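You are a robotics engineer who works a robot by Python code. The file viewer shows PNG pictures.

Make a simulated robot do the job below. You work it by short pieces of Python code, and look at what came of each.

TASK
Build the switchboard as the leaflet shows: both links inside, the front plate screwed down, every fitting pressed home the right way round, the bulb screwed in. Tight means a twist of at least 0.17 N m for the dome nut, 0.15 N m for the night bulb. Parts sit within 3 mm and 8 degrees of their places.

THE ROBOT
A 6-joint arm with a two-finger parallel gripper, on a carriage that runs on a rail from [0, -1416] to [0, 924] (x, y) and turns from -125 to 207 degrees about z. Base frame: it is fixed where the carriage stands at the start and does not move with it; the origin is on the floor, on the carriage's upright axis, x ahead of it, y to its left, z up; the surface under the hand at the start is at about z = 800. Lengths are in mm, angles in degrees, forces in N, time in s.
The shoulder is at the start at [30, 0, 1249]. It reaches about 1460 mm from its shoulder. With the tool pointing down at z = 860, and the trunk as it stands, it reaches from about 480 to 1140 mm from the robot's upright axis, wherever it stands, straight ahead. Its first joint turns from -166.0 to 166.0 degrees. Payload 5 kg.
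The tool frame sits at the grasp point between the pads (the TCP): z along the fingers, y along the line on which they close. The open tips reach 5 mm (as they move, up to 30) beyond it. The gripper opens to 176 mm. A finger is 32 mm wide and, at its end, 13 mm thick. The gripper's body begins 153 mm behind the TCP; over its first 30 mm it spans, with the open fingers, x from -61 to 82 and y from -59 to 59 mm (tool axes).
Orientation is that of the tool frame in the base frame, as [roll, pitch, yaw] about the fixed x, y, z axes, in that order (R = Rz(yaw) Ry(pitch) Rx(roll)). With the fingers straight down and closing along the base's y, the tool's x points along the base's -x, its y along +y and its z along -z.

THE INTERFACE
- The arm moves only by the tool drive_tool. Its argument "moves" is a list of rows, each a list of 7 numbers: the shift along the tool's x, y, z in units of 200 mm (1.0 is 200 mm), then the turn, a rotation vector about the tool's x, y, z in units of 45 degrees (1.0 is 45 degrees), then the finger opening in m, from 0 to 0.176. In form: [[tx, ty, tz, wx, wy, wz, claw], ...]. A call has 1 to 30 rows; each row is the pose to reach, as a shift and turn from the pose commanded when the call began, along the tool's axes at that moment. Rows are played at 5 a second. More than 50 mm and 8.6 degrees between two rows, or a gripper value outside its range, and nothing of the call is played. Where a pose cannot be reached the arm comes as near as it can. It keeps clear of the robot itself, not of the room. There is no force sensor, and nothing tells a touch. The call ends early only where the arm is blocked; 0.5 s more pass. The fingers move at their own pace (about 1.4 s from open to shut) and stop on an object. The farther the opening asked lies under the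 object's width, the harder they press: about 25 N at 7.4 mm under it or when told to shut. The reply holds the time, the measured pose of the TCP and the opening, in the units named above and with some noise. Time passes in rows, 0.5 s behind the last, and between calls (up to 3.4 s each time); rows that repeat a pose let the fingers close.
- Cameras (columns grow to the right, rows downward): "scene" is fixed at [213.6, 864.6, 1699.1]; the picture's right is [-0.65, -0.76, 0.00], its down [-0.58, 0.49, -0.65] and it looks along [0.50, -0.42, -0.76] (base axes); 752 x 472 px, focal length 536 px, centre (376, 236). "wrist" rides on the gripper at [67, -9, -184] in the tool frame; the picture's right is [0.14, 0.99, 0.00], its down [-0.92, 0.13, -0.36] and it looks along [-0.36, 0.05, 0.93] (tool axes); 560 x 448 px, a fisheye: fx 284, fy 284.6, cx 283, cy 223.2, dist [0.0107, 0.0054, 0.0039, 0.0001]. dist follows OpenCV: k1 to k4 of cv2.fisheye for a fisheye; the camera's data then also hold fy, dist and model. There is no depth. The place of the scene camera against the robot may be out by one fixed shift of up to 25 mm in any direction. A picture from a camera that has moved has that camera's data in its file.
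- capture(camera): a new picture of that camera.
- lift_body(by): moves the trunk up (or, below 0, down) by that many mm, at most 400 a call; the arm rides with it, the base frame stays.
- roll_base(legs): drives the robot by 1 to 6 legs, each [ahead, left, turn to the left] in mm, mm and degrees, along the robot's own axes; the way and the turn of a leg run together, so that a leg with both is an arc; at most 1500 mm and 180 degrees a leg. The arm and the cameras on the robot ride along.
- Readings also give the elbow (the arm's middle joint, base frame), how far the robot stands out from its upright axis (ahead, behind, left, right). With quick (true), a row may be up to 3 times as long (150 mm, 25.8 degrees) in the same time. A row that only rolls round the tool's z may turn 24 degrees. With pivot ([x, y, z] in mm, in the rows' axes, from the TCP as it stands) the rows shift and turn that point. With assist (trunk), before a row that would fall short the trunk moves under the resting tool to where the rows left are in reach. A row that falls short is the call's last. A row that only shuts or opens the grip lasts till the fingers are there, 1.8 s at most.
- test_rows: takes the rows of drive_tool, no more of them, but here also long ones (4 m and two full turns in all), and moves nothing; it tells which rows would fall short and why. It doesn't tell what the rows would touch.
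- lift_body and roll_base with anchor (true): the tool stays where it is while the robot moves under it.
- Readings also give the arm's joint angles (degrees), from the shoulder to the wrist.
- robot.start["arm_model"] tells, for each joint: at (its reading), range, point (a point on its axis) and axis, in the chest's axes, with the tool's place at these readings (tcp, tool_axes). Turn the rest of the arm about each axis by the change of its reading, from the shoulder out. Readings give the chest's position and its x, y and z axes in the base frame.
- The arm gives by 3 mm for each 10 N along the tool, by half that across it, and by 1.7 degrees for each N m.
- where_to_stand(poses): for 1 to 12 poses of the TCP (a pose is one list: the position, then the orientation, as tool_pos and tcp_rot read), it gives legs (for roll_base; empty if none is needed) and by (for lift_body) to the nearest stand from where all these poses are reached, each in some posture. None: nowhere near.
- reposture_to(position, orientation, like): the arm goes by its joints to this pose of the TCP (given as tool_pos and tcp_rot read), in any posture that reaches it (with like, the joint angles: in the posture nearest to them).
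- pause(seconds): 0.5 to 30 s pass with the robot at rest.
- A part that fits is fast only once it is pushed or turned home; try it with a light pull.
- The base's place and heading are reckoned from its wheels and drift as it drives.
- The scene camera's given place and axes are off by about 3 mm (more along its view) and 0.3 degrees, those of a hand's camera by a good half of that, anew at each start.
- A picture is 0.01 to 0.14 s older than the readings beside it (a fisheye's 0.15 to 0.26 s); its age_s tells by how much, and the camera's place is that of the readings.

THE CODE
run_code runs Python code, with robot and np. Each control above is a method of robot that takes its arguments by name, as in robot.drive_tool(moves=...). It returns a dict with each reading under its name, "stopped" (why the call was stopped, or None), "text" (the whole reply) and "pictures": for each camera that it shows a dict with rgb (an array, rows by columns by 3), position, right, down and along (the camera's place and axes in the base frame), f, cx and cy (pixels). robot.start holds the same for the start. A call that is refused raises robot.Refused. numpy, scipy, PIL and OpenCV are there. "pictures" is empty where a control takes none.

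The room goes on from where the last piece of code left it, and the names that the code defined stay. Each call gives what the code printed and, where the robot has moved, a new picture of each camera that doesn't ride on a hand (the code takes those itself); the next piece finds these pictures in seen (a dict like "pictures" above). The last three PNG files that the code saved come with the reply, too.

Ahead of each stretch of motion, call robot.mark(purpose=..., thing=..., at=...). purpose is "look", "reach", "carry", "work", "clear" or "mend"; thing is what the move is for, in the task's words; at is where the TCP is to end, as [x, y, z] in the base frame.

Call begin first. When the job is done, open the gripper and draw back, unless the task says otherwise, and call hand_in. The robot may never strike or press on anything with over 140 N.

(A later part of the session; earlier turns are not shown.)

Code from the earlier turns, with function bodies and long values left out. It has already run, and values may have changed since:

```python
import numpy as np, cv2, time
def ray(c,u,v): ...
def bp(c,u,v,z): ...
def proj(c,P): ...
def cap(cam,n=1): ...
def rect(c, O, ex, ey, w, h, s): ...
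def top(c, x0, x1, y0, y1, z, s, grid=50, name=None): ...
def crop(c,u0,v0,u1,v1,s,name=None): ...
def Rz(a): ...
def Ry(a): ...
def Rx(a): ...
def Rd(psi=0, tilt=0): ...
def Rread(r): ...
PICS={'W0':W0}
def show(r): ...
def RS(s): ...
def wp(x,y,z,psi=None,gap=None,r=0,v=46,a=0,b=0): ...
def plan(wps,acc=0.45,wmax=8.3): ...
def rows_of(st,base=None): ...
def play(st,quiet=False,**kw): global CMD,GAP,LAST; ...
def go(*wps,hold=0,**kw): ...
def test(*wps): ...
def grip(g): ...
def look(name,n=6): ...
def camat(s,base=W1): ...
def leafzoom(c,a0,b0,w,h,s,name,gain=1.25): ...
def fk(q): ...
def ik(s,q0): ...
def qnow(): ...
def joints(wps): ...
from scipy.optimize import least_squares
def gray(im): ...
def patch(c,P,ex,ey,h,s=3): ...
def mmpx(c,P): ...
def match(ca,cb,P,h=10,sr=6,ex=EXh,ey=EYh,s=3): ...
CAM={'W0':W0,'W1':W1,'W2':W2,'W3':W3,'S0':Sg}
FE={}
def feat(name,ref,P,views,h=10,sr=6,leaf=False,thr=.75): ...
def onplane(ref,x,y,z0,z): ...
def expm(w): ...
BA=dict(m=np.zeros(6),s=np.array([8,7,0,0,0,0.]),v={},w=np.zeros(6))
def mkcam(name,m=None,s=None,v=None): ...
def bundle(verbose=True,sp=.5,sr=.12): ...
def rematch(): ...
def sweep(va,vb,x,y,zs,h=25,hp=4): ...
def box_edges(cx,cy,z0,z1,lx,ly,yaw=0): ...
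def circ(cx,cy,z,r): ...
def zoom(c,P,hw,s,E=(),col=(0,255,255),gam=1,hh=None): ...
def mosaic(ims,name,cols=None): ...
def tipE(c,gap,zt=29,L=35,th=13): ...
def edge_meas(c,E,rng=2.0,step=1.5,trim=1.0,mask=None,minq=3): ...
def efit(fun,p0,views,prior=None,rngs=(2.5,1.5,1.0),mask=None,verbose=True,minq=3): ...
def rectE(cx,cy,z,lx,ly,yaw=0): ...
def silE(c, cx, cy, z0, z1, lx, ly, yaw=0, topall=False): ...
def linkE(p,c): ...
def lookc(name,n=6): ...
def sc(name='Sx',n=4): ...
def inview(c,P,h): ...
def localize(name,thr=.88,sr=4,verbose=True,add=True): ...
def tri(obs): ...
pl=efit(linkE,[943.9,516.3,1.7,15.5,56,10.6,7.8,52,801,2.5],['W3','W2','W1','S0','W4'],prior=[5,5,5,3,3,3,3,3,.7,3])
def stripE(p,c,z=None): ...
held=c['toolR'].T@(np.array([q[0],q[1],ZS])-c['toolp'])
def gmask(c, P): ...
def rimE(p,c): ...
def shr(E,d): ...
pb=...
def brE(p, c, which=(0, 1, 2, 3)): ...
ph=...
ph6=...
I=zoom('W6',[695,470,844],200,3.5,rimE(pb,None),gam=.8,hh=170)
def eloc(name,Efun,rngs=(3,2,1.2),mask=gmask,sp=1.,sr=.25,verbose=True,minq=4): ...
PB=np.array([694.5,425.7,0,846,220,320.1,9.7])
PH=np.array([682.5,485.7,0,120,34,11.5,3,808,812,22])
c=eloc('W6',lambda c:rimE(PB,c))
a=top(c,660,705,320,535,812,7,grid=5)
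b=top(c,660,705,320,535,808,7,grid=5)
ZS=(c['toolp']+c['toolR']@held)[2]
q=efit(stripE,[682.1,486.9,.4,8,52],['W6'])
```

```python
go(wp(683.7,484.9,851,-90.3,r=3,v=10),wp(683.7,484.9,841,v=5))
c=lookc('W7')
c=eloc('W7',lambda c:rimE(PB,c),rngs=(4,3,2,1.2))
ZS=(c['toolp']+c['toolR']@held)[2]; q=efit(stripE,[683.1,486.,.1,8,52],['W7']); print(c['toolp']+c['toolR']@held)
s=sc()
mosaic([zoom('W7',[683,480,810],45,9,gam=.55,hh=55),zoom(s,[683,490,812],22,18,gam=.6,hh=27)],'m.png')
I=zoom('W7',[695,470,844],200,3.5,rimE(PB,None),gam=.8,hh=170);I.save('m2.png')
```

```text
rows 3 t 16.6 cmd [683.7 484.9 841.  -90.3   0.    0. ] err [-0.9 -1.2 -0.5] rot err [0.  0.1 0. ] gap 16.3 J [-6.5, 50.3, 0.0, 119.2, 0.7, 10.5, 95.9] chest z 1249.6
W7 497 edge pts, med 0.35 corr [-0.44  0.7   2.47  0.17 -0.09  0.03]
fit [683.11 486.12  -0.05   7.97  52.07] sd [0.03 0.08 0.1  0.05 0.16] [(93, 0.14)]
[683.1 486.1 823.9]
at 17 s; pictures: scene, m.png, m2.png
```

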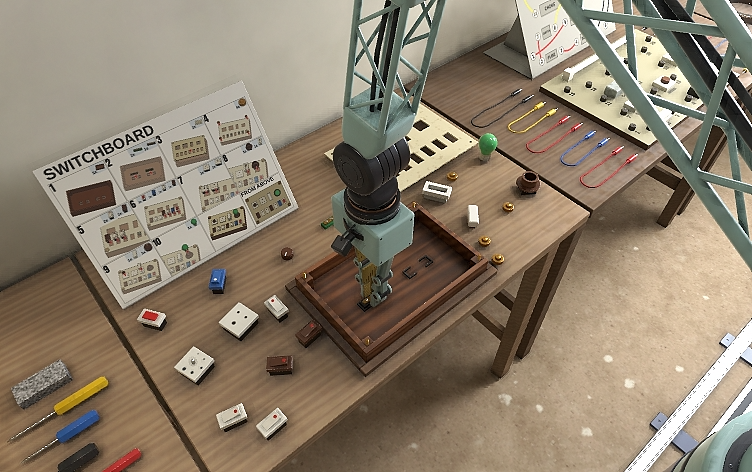

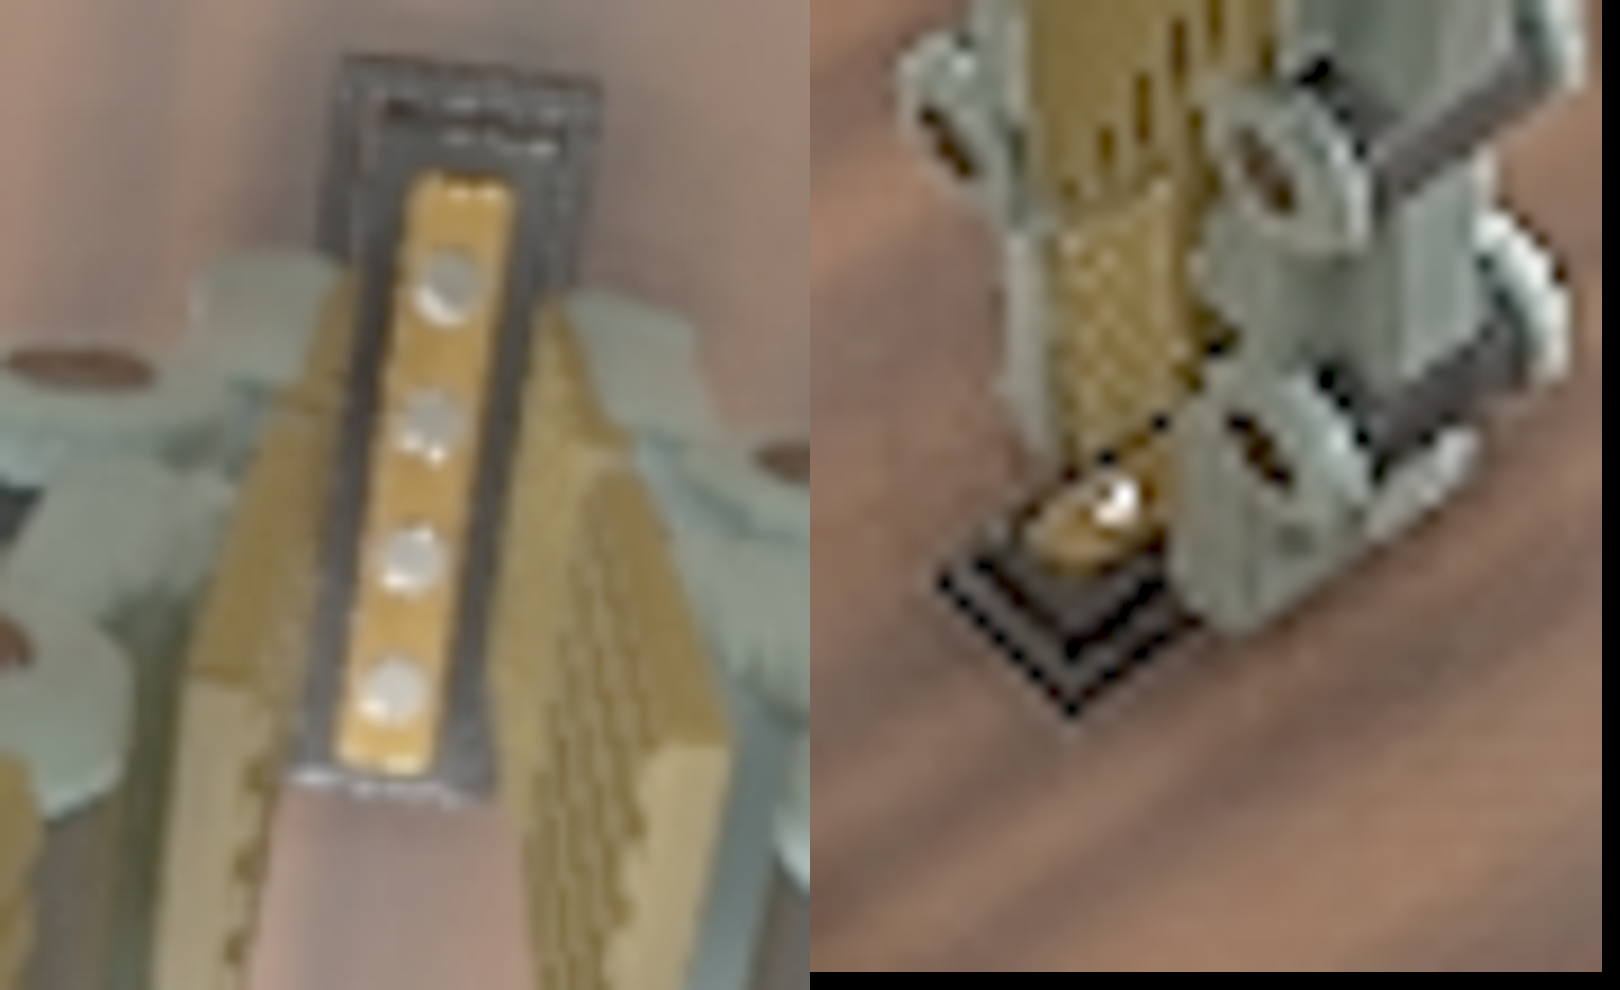

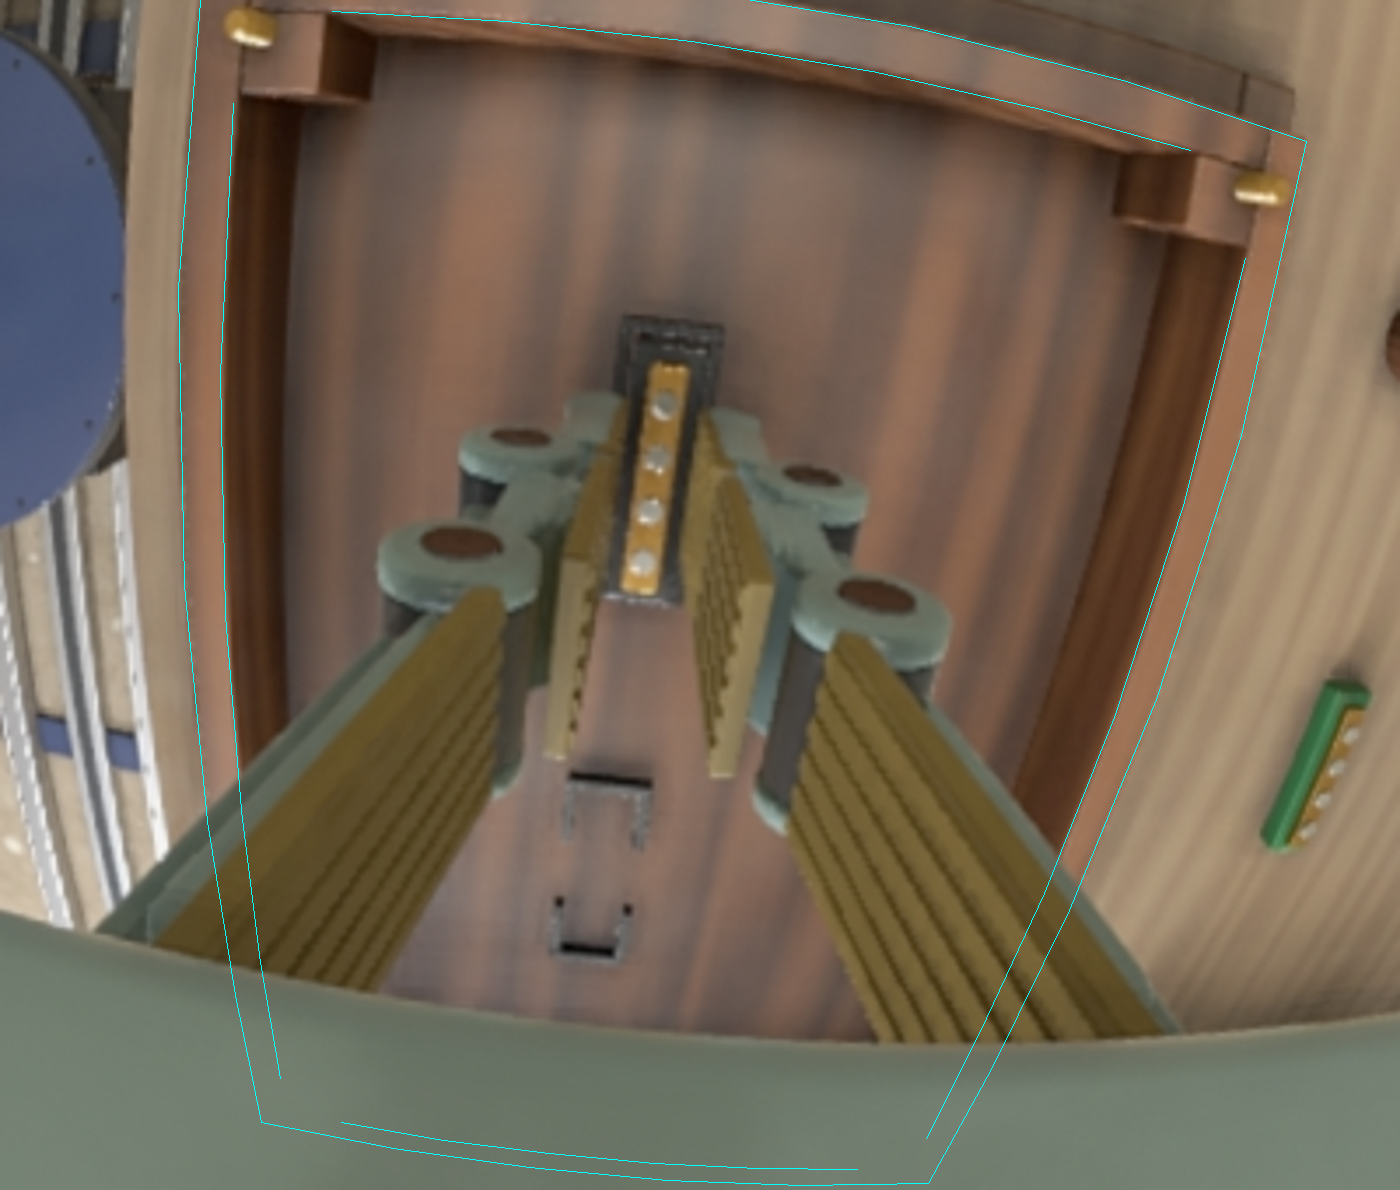

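```python
def relloc(name,ref,Ps,h=12,sr=6,thr=.9,verbose=True):
    # pose of view name from the same surface patches in view ref (nearly the same pose)
    BA['v'][name]=BA['v'].get(ref,np.zeros(6)).copy(); CAM[name]=mkcam(name); U=[];Q=[]
    for P in Ps:
        if not (inview(CAM[ref],P,h) and all(gmask(CAM[k],np.array(P)+[a,b,0]) for k in(ref,name) for a in(-h,0,h) for b in(-h,0,h))): continue
        uv,q=match(CAM[ref],CAM[name],P,h,sr)
        if uv is not None and q>thr: U.append(uv);Q.append(P)
    U=np.array(U);Q=np.array(Q,float); v0=BA['v'][name].copy()
    v=least_squares(lambda v:np.r_[(proj(mkcam(name,v=v),Q)-U).ravel()/.1,(v-v0)[:3]/4,(v-v0)[3:]/.4],v0,loss='soft_l1').x
    BA['v'][name]=v; CAM[name]=mkcam(name)
    if verbose:
        with np.printoptions(precision=2): print(name,len(Q),'patches med %.2f'%np.median(np.linalg.norm(proj(CAM[name],Q)-U,axis=1)),'give vs',ref,v-v0,'moved',CAM[name]['toolp']-CAM[ref]['toolp'])
    return CAM[name]
robot.mark(purpose='work',thing='black link',at=[683.7,484.9,837.5])
go(wp(683.7,484.9,837,v=3))
c=lookc('W8')
BOXP=[[598,571,845],[790,571,845],[603,566,845],[786,566,845],[683,395,810],[683,340,810],[886,556,817],[790,630,832],[815,600,804],[904,425,808],[904,400,808],[990,455,800],[693,618,830]]
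c=relloc('W8','W7',BOXP,h=9)
ZS=(c['toolp']+c['toolR']@held)[2]; q=efit(stripE,[683.1,486.,.1,8,52],['W8']); print(c['toolp']+c['toolR']@held)
s2=sc('Sy')
mosaic([zoom('W8',[683,480,810],45,9,gam=.55,hh=55),zoom(s2,[683,490,812],22,18,gam=.6,hh=27)],'m.png')
```

```text
rows 2 t 17.3 cmd [683.7 484.9 837.  -90.3   0.    0. ] err [-0.9 -1.3  3.6] rot err [ 0.1 -0.   0. ] gap 16.3 J [-6.5, 50.3, 0.0, 119.2, 1.1, 10.4, 95.6] chest z 1249.6
W8 11 patches med 0.12 give vs W7 [-0.31  0.29  2.03 -0.11  0.02  0.01] moved [-0.31  0.29 -1.97]
fit [682.83 486.22  -0.08   7.95  51.97] sd [0.03 0.09 0.1  0.05 0.18] [(92, 0.15)]
[682.8 486.3 821.9]
at 17 s; pictures: scene, m.png
```

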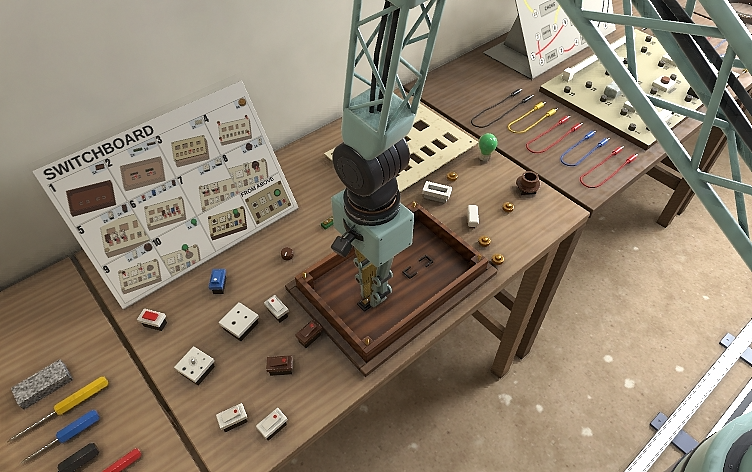

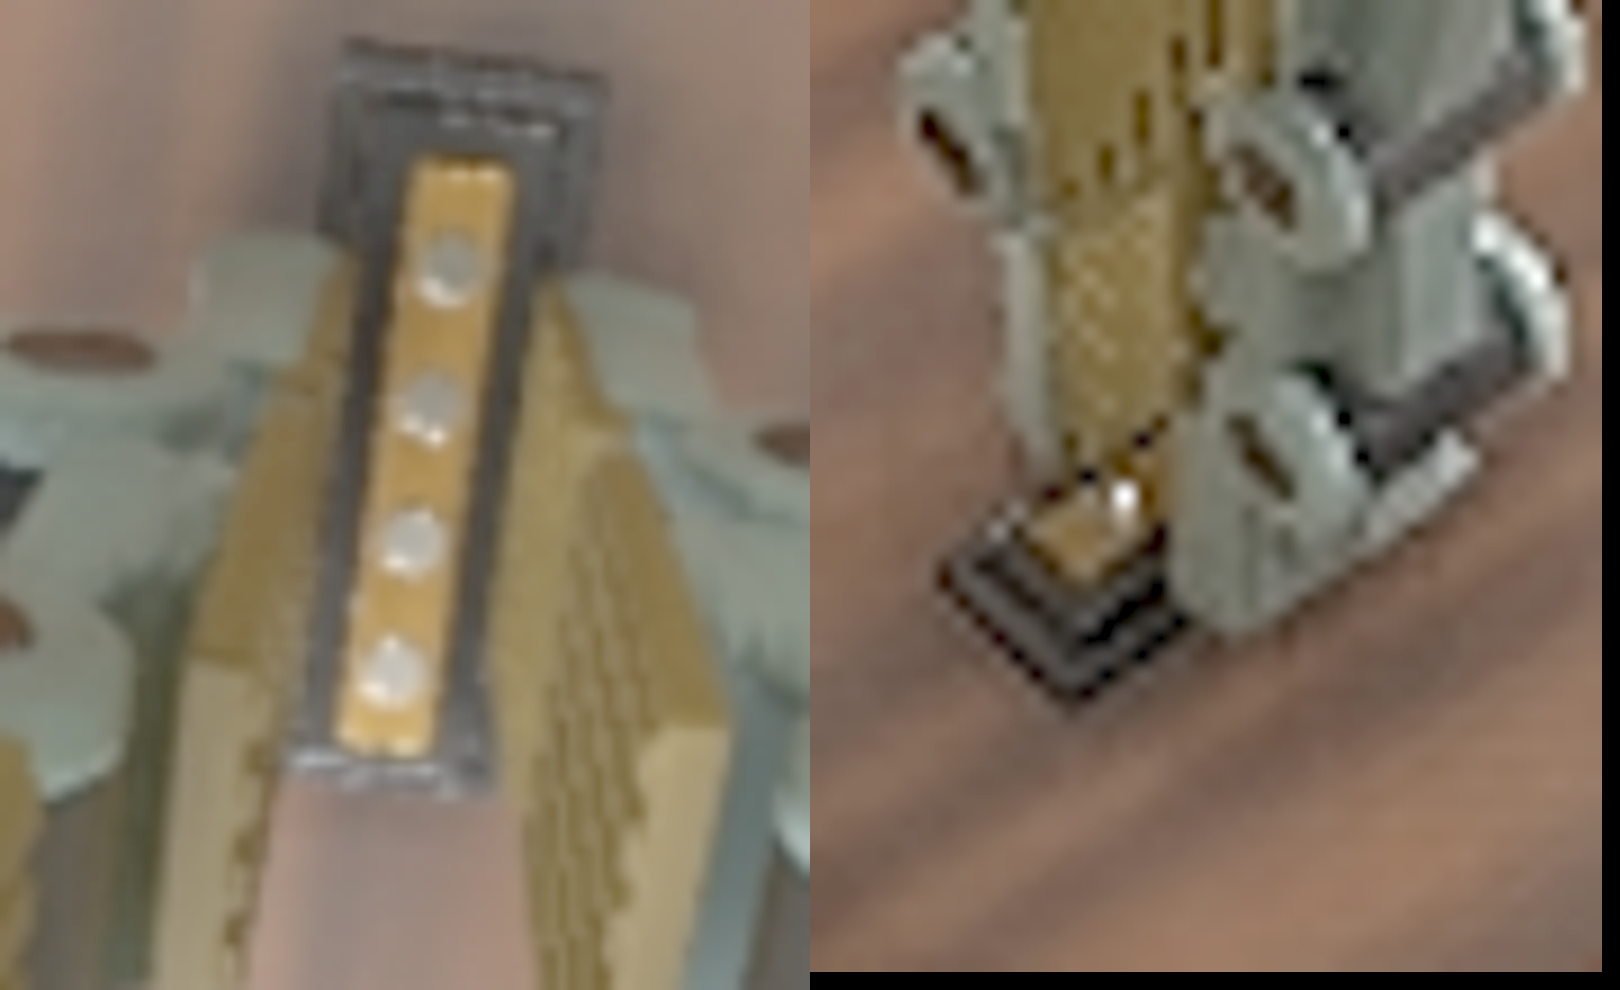

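```python
go(wp(683.7,484.9,833,v=3))
c=lookc('W9'); c=relloc('W9','W7',BOXP,h=9)
ZS=(c['toolp']+c['toolR']@held)[2]; q=efit(stripE,[683.1,486.,.1,8,52],['W9']); print(c['toolp']+c['toolR']@held)
s2=sc('Sy')
go(wp(683.7,484.9,842,v=5))
c=lookc('W10'); c=relloc('W10','W7',BOXP,h=9)
ZS=(c['toolp']+c['toolR']@held)[2]; q=efit(stripE,[683.1,486.,.1,8,52],['W10']); print(c['toolp']+c['toolR']@held)
s3=sc('Sz')
mosaic([zoom('W9',[683,480,810],45,8,gam=.55,hh=50),zoom(s2,[683,490,812],22,16,gam=.6,hh=25),zoom('W10',[683,480,810],45,8,gam=.55,hh=50),zoom(s3,[683,490,812],22,16,gam=.6,hh=25)],'m.png',2)
```

```text
rows 2 t 17.9 cmd [683.7 484.9 833.  -90.3   0.    0. ] err [-0.9 -1.1  7.5] rot err [-0.1 -0.1  0. ] gap 16.3 J [-6.5, 50.4, 0.0, 119.2, -0.2, 10.4, 96.7] chest z 1248.4
W9 7 patches med 0.44 give vs W7 [-0.39  0.1   5.69  0.21 -0.05  0.06] moved [-0.39  0.1  -2.31]
fit [682.78 486.3   -0.13   7.97  52.04] sd [0.03 0.09 0.11 0.05 0.17] [(93, 0.16)]
[682.8 486.3 821.6]
rows 2 t 18.6 cmd [683.7 484.9 842.  -90.3   0.    0. ] err [-0.8 -1.5 -1.6] rot err [ 0.2 -0.   0.1] gap 16.3 J [-6.5, 50.3, 0.0, 119.3, 0.9, 10.3, 95.6] chest z 1248.5
W10 11 patches med 0.12 give vs W7 [-0.42  0.32 -3.31 -0.07 -0.15  0.17] moved [-0.42  0.32 -2.31]
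fit [682.79 486.21   0.08   8.    51.92] sd [0.03 0.1  0.1  0.05 0.19] [(93, 0.17)]
[682.8 486.4 821.6]
at 19 s; pictures: scene, m.png
```

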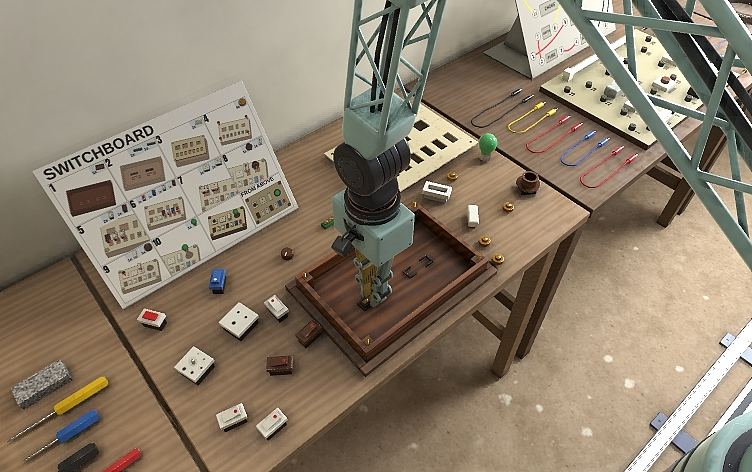

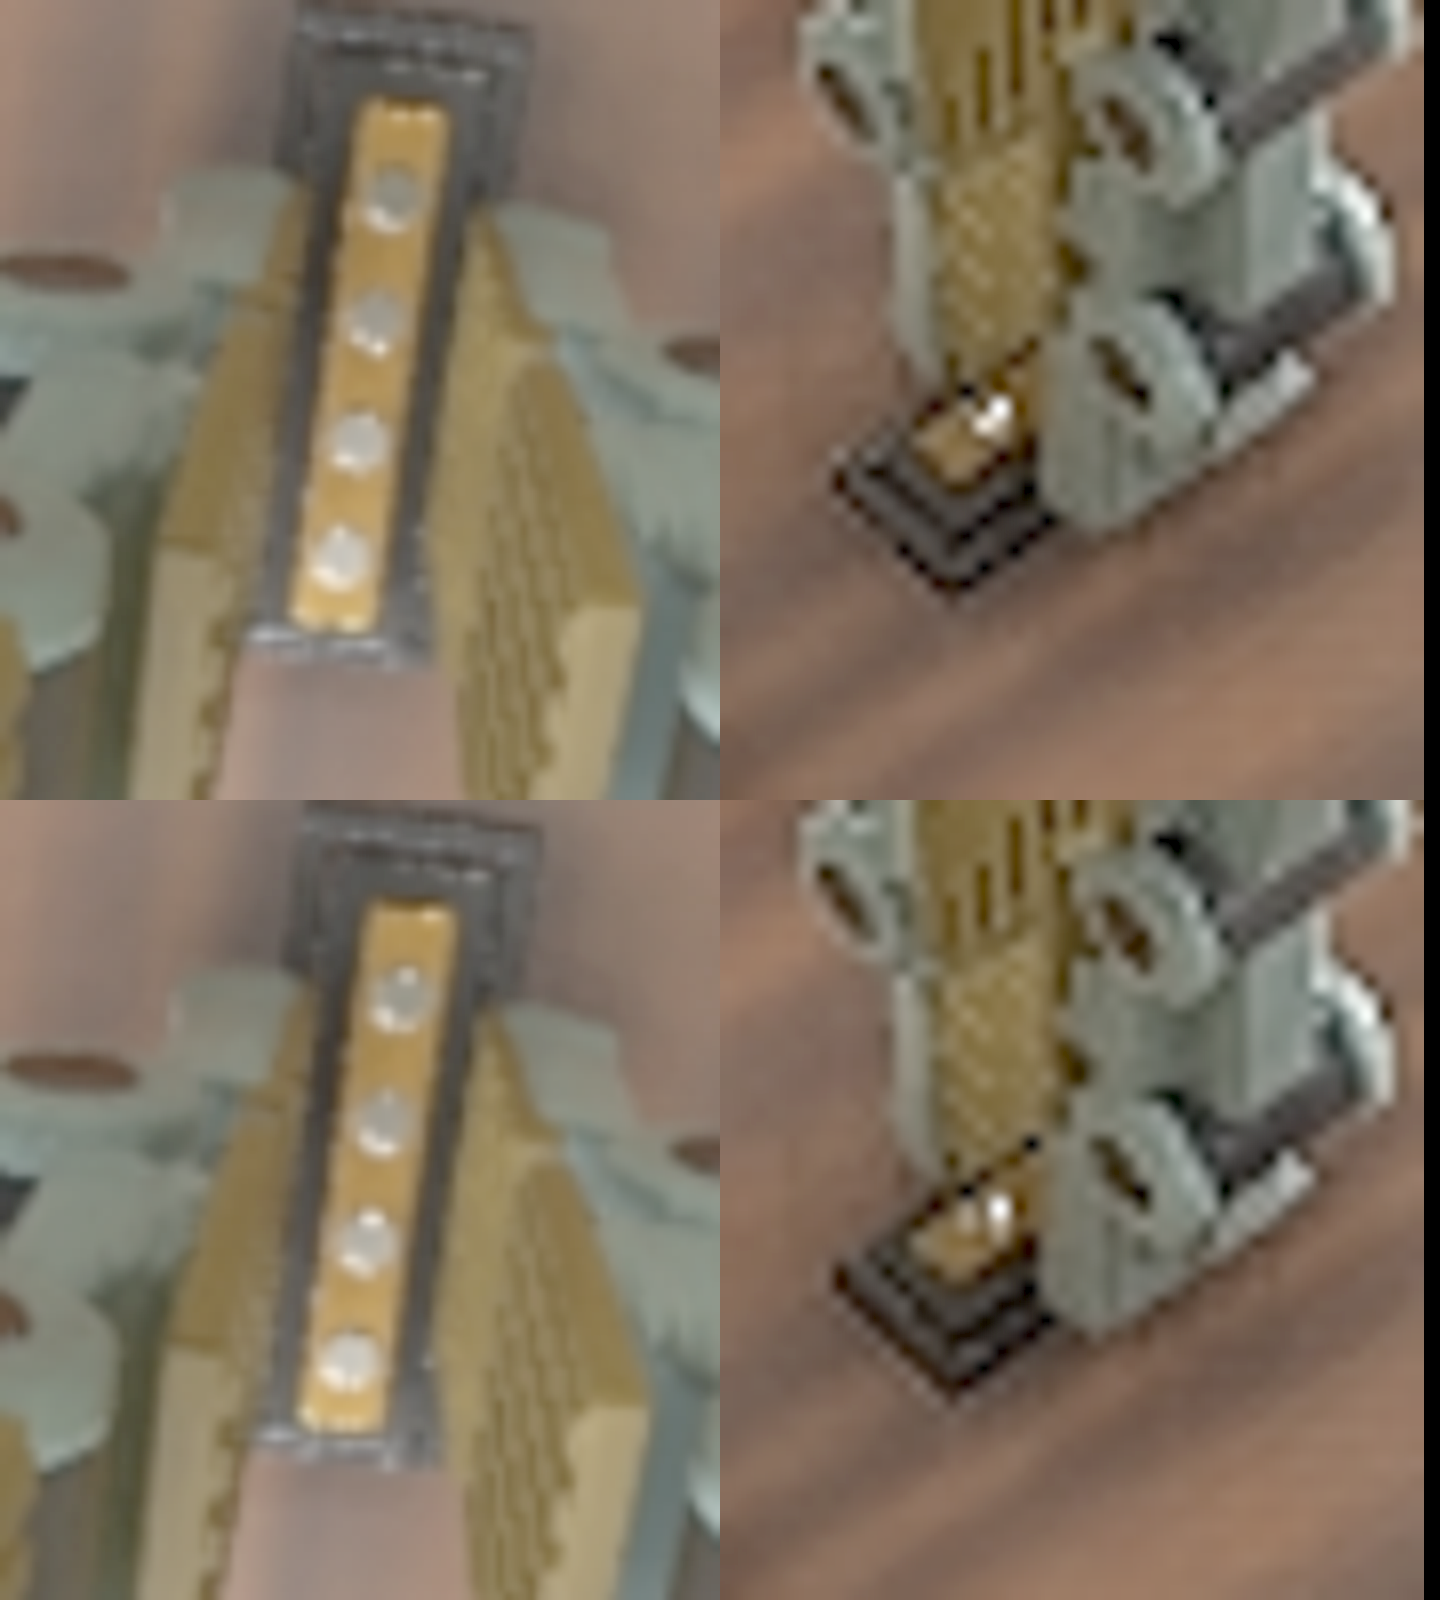

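```python
fr=[]
for i in range(4):
    r=robot.capture(camera='wrist'); c=r['pictures']['wrist']; fr.append(c); print(c['age_s'],c['position'],np.abs(c['rgb'].astype(float)-PICS['W10']['rgb']).mean())
c=lookc('W11'); c=relloc('W11','W7',BOXP,h=9)
for n in ['W6','W7','W8','W9','W10','W11']: print(n,PICS[n]['age_s'],PICS[n]['position']-camat(PICS[n]['cmd'])['position']+[0,0,PICS[n]['cmd'][2]])
print(LAST['text'])
print(rows_of([(np.array([683.7,484.9,833,-90.3,0,0]),6)]))
```

```text
0.212 [ 675.   551.2 1024.6] 5.049496439200681
0.212 [ 675.   551.2 1024.6] 9.470560958758503
0.212 [ 675.   551.2 1024.6] 6.256947544642857
0.212 [ 675.   551.2 1024.6] 7.677670599489796
W11 11 patches med 0.11 give vs W7 [-0.42  0.32 -3.31 -0.08 -0.15  0.17] moved [-0.42  0.32 -2.31]
W6 0.201 [ -0.9  -0.4 855.4]
W7 0.202 [ -0.2  -1.4 839.9]
W8 0.203 [ -0.4  -1.6 840. ]
W9 0.204 [ -1.   -0.  839.2]
W10 0.212 [ -0.1  -0.7 840.6]
W11 0.212 [ -0.1  -0.7 840.6]
clock: 18.6
tool_pos: [682.9, 483.4, 840.4]
tcp_rot: [-180.0, -0.2, 89.8]
finger_gap: 16.3
joint angles: [-6.5, 50.3, 0.0, 119.3, 0.9, 10.3, 95.6]
elbow: [558.6, 468.0, 1629.2]
joints allow a turn about the tool's z of: [70.0, -270.0]
trunk travel left (down, up): [-216.0, 134.0]
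robot x, y, heading: [0.4, 411.0, -0.1]
stands out: [743.0, 247.0, 743.0, 2057.0]
chest position: [-0.7, 410.1, 1248.5]
chest axes: [[1.0, -0.0029, -0.0001], [0.0029, 1.0, 0.0003], [0.0001, -0.0003, 1.0]]
[[0.0, 0.0, 0.045, 0.0, 0.0, -0.0, 0.006]]
at 19 s; pictures: none, as the robot has not moved
```

```python
from scipy.sparse import lil_matrix
from scipy.optimize._numdiff import approx_derivative,group_columns
EDG={}
def bundle2(verbose=True,sp=.6,sr=.12,rng=1.5,ew=.35):
    mods=list(EDG); fs=[k for k in FE if len(FE[k]['o'])>1]
    names=sorted({v for k in fs for v in FE[k]['o']}|{v for m in mods for v in EDG[m]['views']}); wv=[n for n in names if PICS[n].get('model')=='fisheye']
    o=12+6*len(wv); o2=o+3*len(fs); mo={}; k=o2
    for m in mods: mo[m]=slice(k,k+len(EDG[m]['p'])); k=mo[m].stop
    x0=np.r_[BA['m'],BA['s'],np.ravel([BA['v'].get(n,np.zeros(6)) for n in wv]),np.ravel([FE[k]['P'] for k in fs]),np.concatenate([EDG[m]['p'] for m in mods])]
    idx={n:[i for i,k in enumerate(fs) if n in FE[k]['o']] for n in names}; uv={n:np.array([FE[fs[i]]['o'][n] for i in idx[n]]).reshape(-1,2) for n in names}
    ME=[]
    for m in mods:
        for n in EDG[m]['views']:
            M=edge_meas(CAM[n],EDG[m]['fun'](EDG[m]['p'],CAM[n]),rng,step=3,mask=EDG[m].get('mask',gmask),minq=5)
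            if M: ME.append((m,n,np.array([a[0] for a in M]),np.array([a[1] for a in M])[:,None],np.array([a[2] for a in M]),np.array([a[3] for a in M])))
    def res(x,parts=False):
        P=x[o:o2].reshape(-1,3); C={n:mkcam(n,x[:6],x[6:12],x[12+6*wv.index(n):18+6*wv.index(n)] if n in wv else None) for n in names}
        R={n:proj(C[n],P[idx[n]])-uv[n] for n in names}; RE=[]
        for m,n,K,T,U,N in ME:
            E=np.array([e[:2] for e in EDG[m]['fun'](x[mo[m]],CAM[n])]); RE.append(((proj(C[n],E[K,0]*(1-T)+E[K,1]*T)-U)*N).sum(1))
        if parts: return R,RE
        e=np.concatenate([R[n].ravel() for n in names])/.15; e=np.sign(e)*np.sqrt(np.log1p(e*e))
        g=np.concatenate(RE)/.25; g=ew*np.sign(g)*np.sqrt(np.log1p(g*g))
        pr=[x[:3]/1.5,x[3:6]/.25,x[6:9]/15,x[9:12]/.3]
        for i,n in enumerate(wv):
            v=x[12+6*i:18+6*i]; k=3 if n in('W0','W2') else 1; pr+=[v[:3]/(sp*k*np.array([1,1,8 if PICS[n].get('load') else 1])),v[3:]/(sr*k)]
        return np.r_[e,g,np.concatenate(pr),np.concatenate([(x[mo[m]]-EDG[m]['p0'])/EDG[m]['prior'] for m in mods])]
    Sp=lil_matrix((len(res(x0)),len(x0)),dtype=int); r=0
    cc=lambda n:(list(range(6))+list(range(12+6*wv.index(n),18+6*wv.index(n)))) if n in wv else list(range(6,12))
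    for n in names:
        for i in idx[n]: Sp[r:r+2,list(range(o+3*i,o+3*i+3))+cc(n)]=1; r+=2
    for m,n,K,*_ in ME: Sp[r:r+len(K),list(range(mo[m].start,mo[m].stop))+cc(n)]=1; r+=len(K)
    for j in list(range(o))+list(range(o2,len(x0))): Sp[r,j]=1; r+=1
    Sp=Sp.tocsr(); gr=group_columns(Sp)
    x=x0.copy(); lam=1e-3; f=res(x)
    for it in range(14):
        J=approx_derivative(res,x,method='2-point',abs_step=1e-4,sparsity=(Sp,gr)); H=(J.T@J).toarray(); g=J.T@f
        for k in range(8):
            d=-np.linalg.solve(H+lam*np.eye(len(x)),g); f2=res(x+d)
            if f2@f2<f@f: break
            lam*=8
        else: break
        gain=f@f-f2@f2; x=x+d; f=f2; lam/=5
        if gain<.02: break
    sd=np.sqrt(np.diag(np.linalg.pinv(H)))
    BA['m']=x[:6];BA['s']=x[6:12]
    for i,n in enumerate(wv): BA['v'][n]=x[12+6*i:18+6*i]
    for i,k in enumerate(fs): FE[k]['P']=x[o+3*i:o+3*i+3]
    for m in mods: EDG[m]['p']=x[mo[m]]
    for n in PICS:
        if 'cmd' in PICS[n] or PICS[n].get('model')!='fisheye': CAM[n]=mkcam(n)
    if verbose:
        with np.printoptions(precision=2):
            print('mount',x[:6],'sd',sd[:6]);print('scene',x[6:12],'sd',sd[6:12]); R,RE=res(x,True)
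            for n in names: print(n,len(R[n]),'rms %.2f'%np.sqrt((R[n]**2).mean()) if len(R[n]) else '',BA['v'].get(n,''),[(m[0],round(float(np.median(np.abs(e))),2)) for m,e in zip(ME,RE) if m[1]==n])
            for m in mods: print(m,x[mo[m]])
def model(name,fun,p,prior,views,**k): EDG[name]=dict(fun=fun,p=np.array(p,float),p0=np.array(p,float),prior=np.array(prior,float),views=list(views),**k)
def jigE(p,c): return rectE(p[0],p[1],p[3],p[4],p[5],p[2])
SWY=np.arange(3,-4,-1)*40.
def plateE(p,c,outer=True,cuts=True):
    # x,y,yaw,z, lx,ly, switch row x, w,h, upper row x, 4x(y,size x,size y)
    Rm=Rz(p[2]); E=rectE(p[0],p[1],p[3],p[4],p[5],p[2]) if outer else []
    H=[(p[6],y,p[7],p[8]) for y in SWY]+[(p[9],p[10+3*i],p[11+3*i],p[12+3*i]) for i in range(4)]
    for x,y,a,b in (H if cuts else []):
        q=Rm@np.array([x,y,0]); E+=rectE(p[0]+q[0],p[1]+q[1],p[3],a,b,p[2])
    return E
pp=np.array([976,145.5,0,819,220,320,-51,38,21,35,108,42,42,35.5,47,47,-28.5,51,23,-96.5,35,35.])
pp=efit(plateE,pp,['W1','S0'],prior=[3,3,1,2]+[2]*18,mask=gmask)
zoom('W1',[976,145,819],100,7,plateE(pp,None),hh=62).save('m.png')
for n in ['W7','W8','W9','W10','W11']: PICS[n]['load']=True
BA['v']['W6']=np.zeros(6); CAM['W6']=mkcam('W6')
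model('rim',rimE,[694.8,425.6,0,845,220,320,10],[3,3,1,3,1,1,.5],['W0','W1','W3','W4','W5','S0','W6','W10'])
model('plate',plateE,pp,[3,3,1,2]+[2]*18,['W1','S0','W0'])
for n,P,h in [('knob2',[886,556,817],9),('dotW2',[789,648,834],7),('dotB2',[693,623,833],7),('jig2',[820,602,804],12),('lfc',[1003,478,832],14)]:
    print(n,feat(n,'W6',P,['W10','W3','W5'],h=h,sr=6,leaf=n=='lfc',thr=.85))
t0=time.time(); bundle2(False,rng=3); bundle2(False,rng=2); bundle2(rng=1.2); print(time.time()-t0)
I=zoom('W6',[695,470,844],200,3.5,rimE(EDG['rim']['p'],None),gam=.8,hh=170);I.save('m2.png')
```

```text
fit [975.54 145.32  -0.03 819.92 223.22 321.26 -50.41  38.32  20.55  34.42 107.98  40.98  43.55  35.88  47.12  45.87 -28.22  49.11  23.74 -96.28  33.73
  35.65] sd [0.13 0.09 0.03 0.12 0.15 0.18 0.14 0.22 0.13 0.13 0.16 0.28 0.28 0.22 0.44 0.41 0.22 0.84 0.41 0.31 0.54 0.57] [(121, 0.15), (491, 0.07)]
knob2  W10:1.00 W3:0.81 W5:0.78
dotW2  W10:0.99 W3:0.98 W5:0.98
dotB2  W10:0.98 W3:0.00 W5:0.72
jig2  W10:0.98 W3:0.00 W5:0.00
lfc  W10:0.48 W3:0.00 W5:0.24
mount [-0.97  0.45 -0.34  0.01  0.16 -0.21] sd [0.61 0.65 1.07 0.07 0.07 0.09]
scene [10.85 -2.88 -0.54  0.37  0.02 -0.04] sd [1.69 1.64 2.14 0.07 0.09 0.09]
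S0 31 rms 0.07  [('rim', 0.1), ('plate', 0.06)]
W0 12 rms 0.04 [ 1.23  0.81 -0.27  0.16 -0.16  0.05] [('rim', 0.21)]
W1 22 rms 0.10 [ 0.08  0.09  0.34 -0.02 -0.08 -0.09] [('rim', 0.18), ('plate', 0.16)]
W10 4 rms 0.02 [-0.32  0.63 -0.53  0.02  0.04  0.08] [('rim', 0.24)]
W2 17 rms 0.12 [-1.7  -0.5   0.5  -0.08  0.57 -0.04] []
W3 18 rms 0.09 [ 0.88  0.32 -0.3  -0.15 -0.07 -0.16] [('rim', 0.12)]
W4 13 rms 0.05 [ 0.07 -0.34 -0.36  0.04  0.1   0.05] [('rim', 0.12)]
W5 13 rms 0.05 [-0.24 -0.5  -0.61  0.16 -0.06  0.05] [('rim', 0.11)]
W6 4 rms 0.02 [-0.42 -0.17  0.87  0.01 -0.01  0.12] [('rim', 0.25)]
rim [694.79 424.95   0.09 845.76 219.2  319.82   9.47]
plate [975.53 145.06   0.09 820.19 222.61 321.24 -50.3   38.26  20.65  34.43 107.9   41.06  43.43  35.89  47.11  45.82 -28.07  48.97  23.72 -96.23  33.77
  35.7 ]
16.876352787017822
at 19 s; pictures: m.png, m2.png
```

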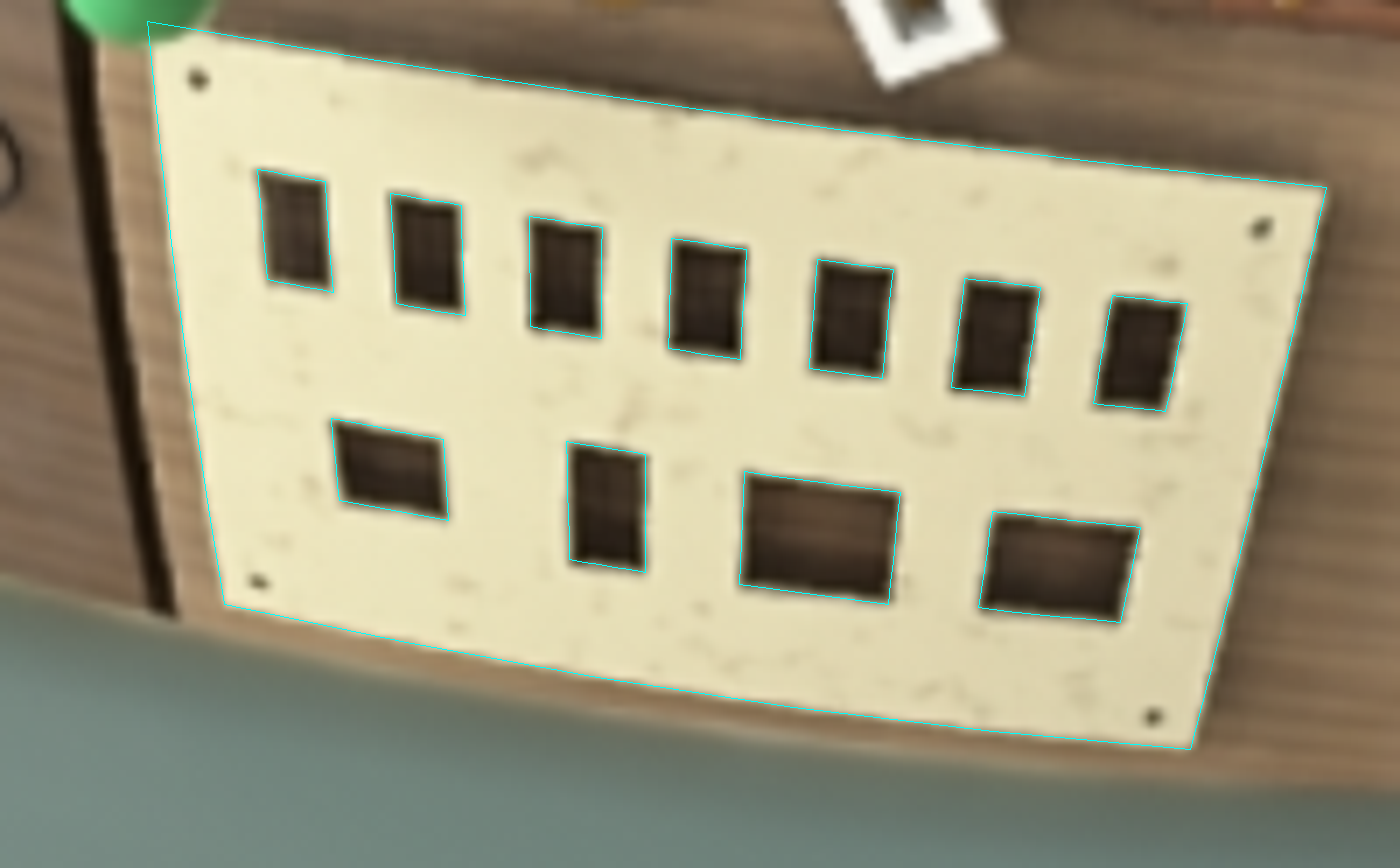

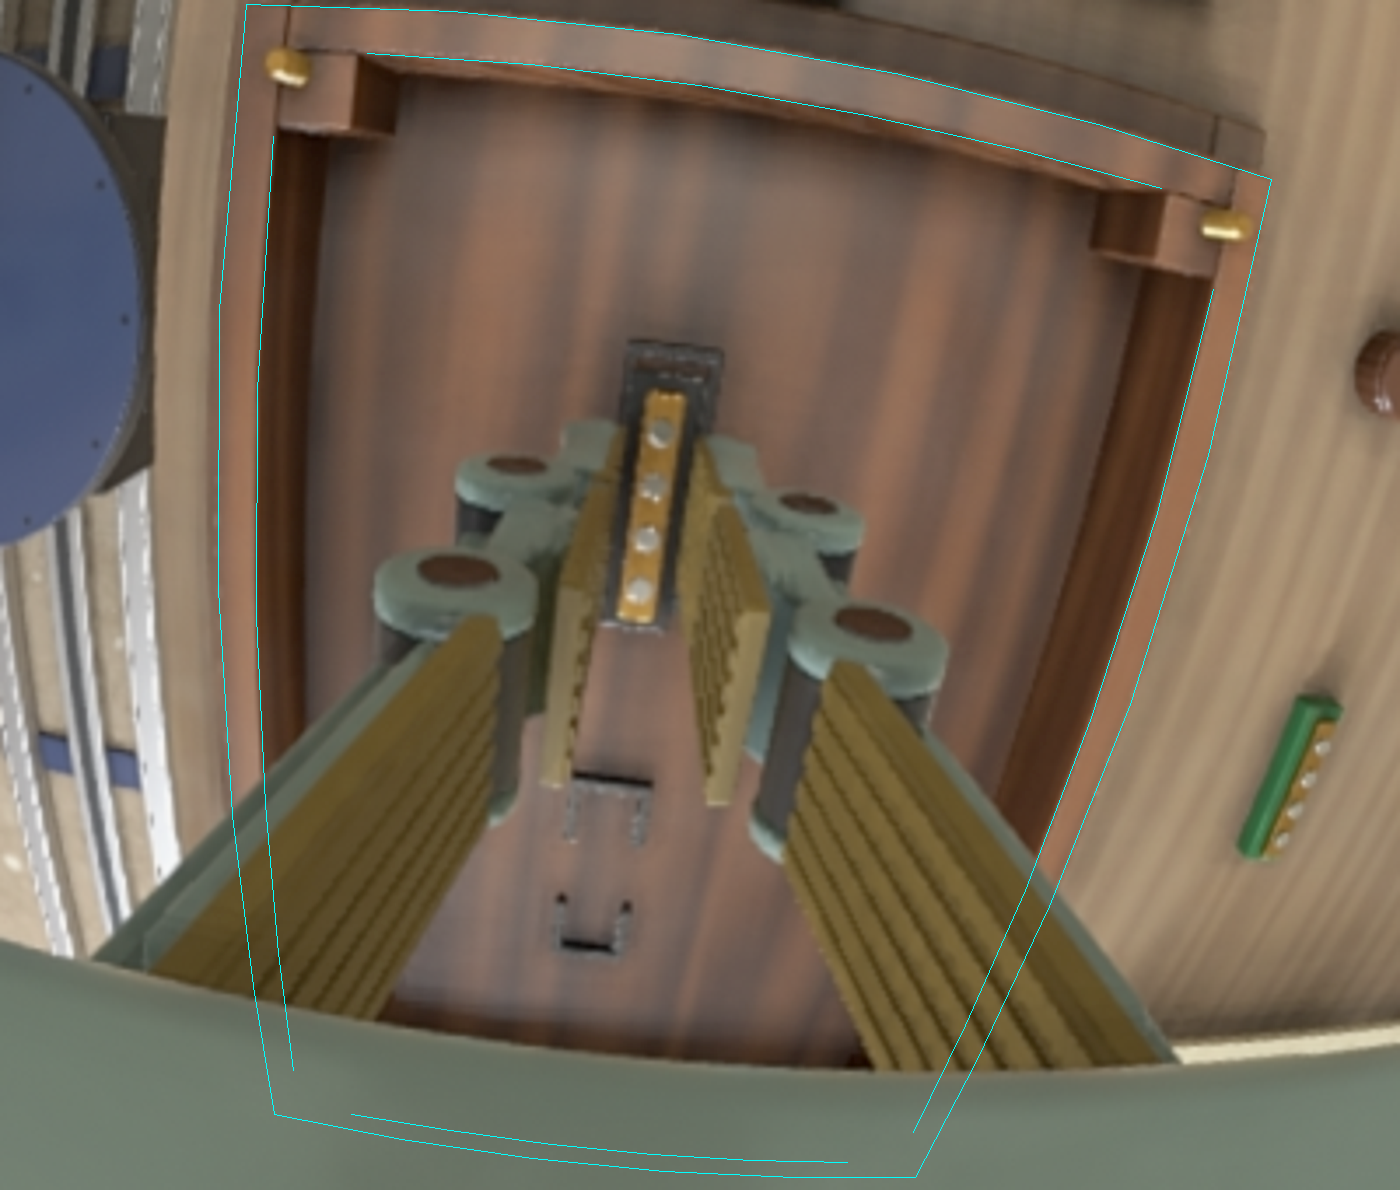

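```python
pg=efit(linkE,[903.5,416.5,1.5,15.4,59,8.5,8,52,801.5,4],['W1','S0','W6','W10'],prior=[5,5,5,.5,1,1,.5,1,.7,1])
pk=efit(linkE,[944.4,516,1.6,15.4,59,8.5,8,52,801.5,4],['W3','W2','W1','S0','W4'],prior=[5,5,5,.5,1,1,.5,1,.7,1])
mosaic([zoom(v,[903,416,806],h,360//h,linkE(pg,CAM[v]),gam=.7) for v,h in [('W6',40),('W10',40),('W1',20),('S0',20)]],'m.png',2)
robot.mark(purpose='clear',thing='black link',at=[683.7,484.9,900])
grip(34)
robot.mark(purpose='reach',thing='green link',at=[pg[0],pg[1],834.5])
go(wp(683.7,484.9,905,-90.3,r=40),wp(pg[0],pg[1],905,-90+pg[2],r=35),wp(pg[0],pg[1],858,v=25))
c=lookc('W12')
crop(c,0,0,560,448,2.6,'w.png')
```

```text
fit [906.56 415.87   1.66  13.82  58.    10.     4.54  51.88 799.3    3.48] sd [0.25 0.17 0.16 0.3  0.28 0.31 0.3  0.61 0.32 0.3 ] [(53, 0.25), (47, 0.26), (105, 0.34), (105, 0.27)]
fit [944.12 515.67   1.69  15.4   58.98   8.16   7.98  51.9  802.12   3.79] sd [0.02 0.05 0.05 0.05 0.12 0.22 0.05 0.24 0.15 0.21] [(170, 0.19), (123, 0.17), (45, 0.4), (54, 0.35), (202, 0.16)]
rows 1 t 19.4 cmd [683.7 484.9 842.  -90.3   0.    0. ] err [-1.   0.3  1.9] rot err [-0.  -0.1  0.1] gap 33.9 J [-6.5, 50.2, 0.0, 119.4, 0.1, 10.3, 96.5] chest z 1248.8
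rows 9 t 21.8 cmd [906.6 415.9 858.  -88.3   0.    0. ] err [0.7 0.1 0.5] rot err [ 0.2  0.  -0.2] gap 33.9 J [-0.3, 58.1, 0.0, 87.7, 0.3, 34.3, 88.5] chest z 1248.8
at 22 s; pictures: scene, m.png, w.png
```

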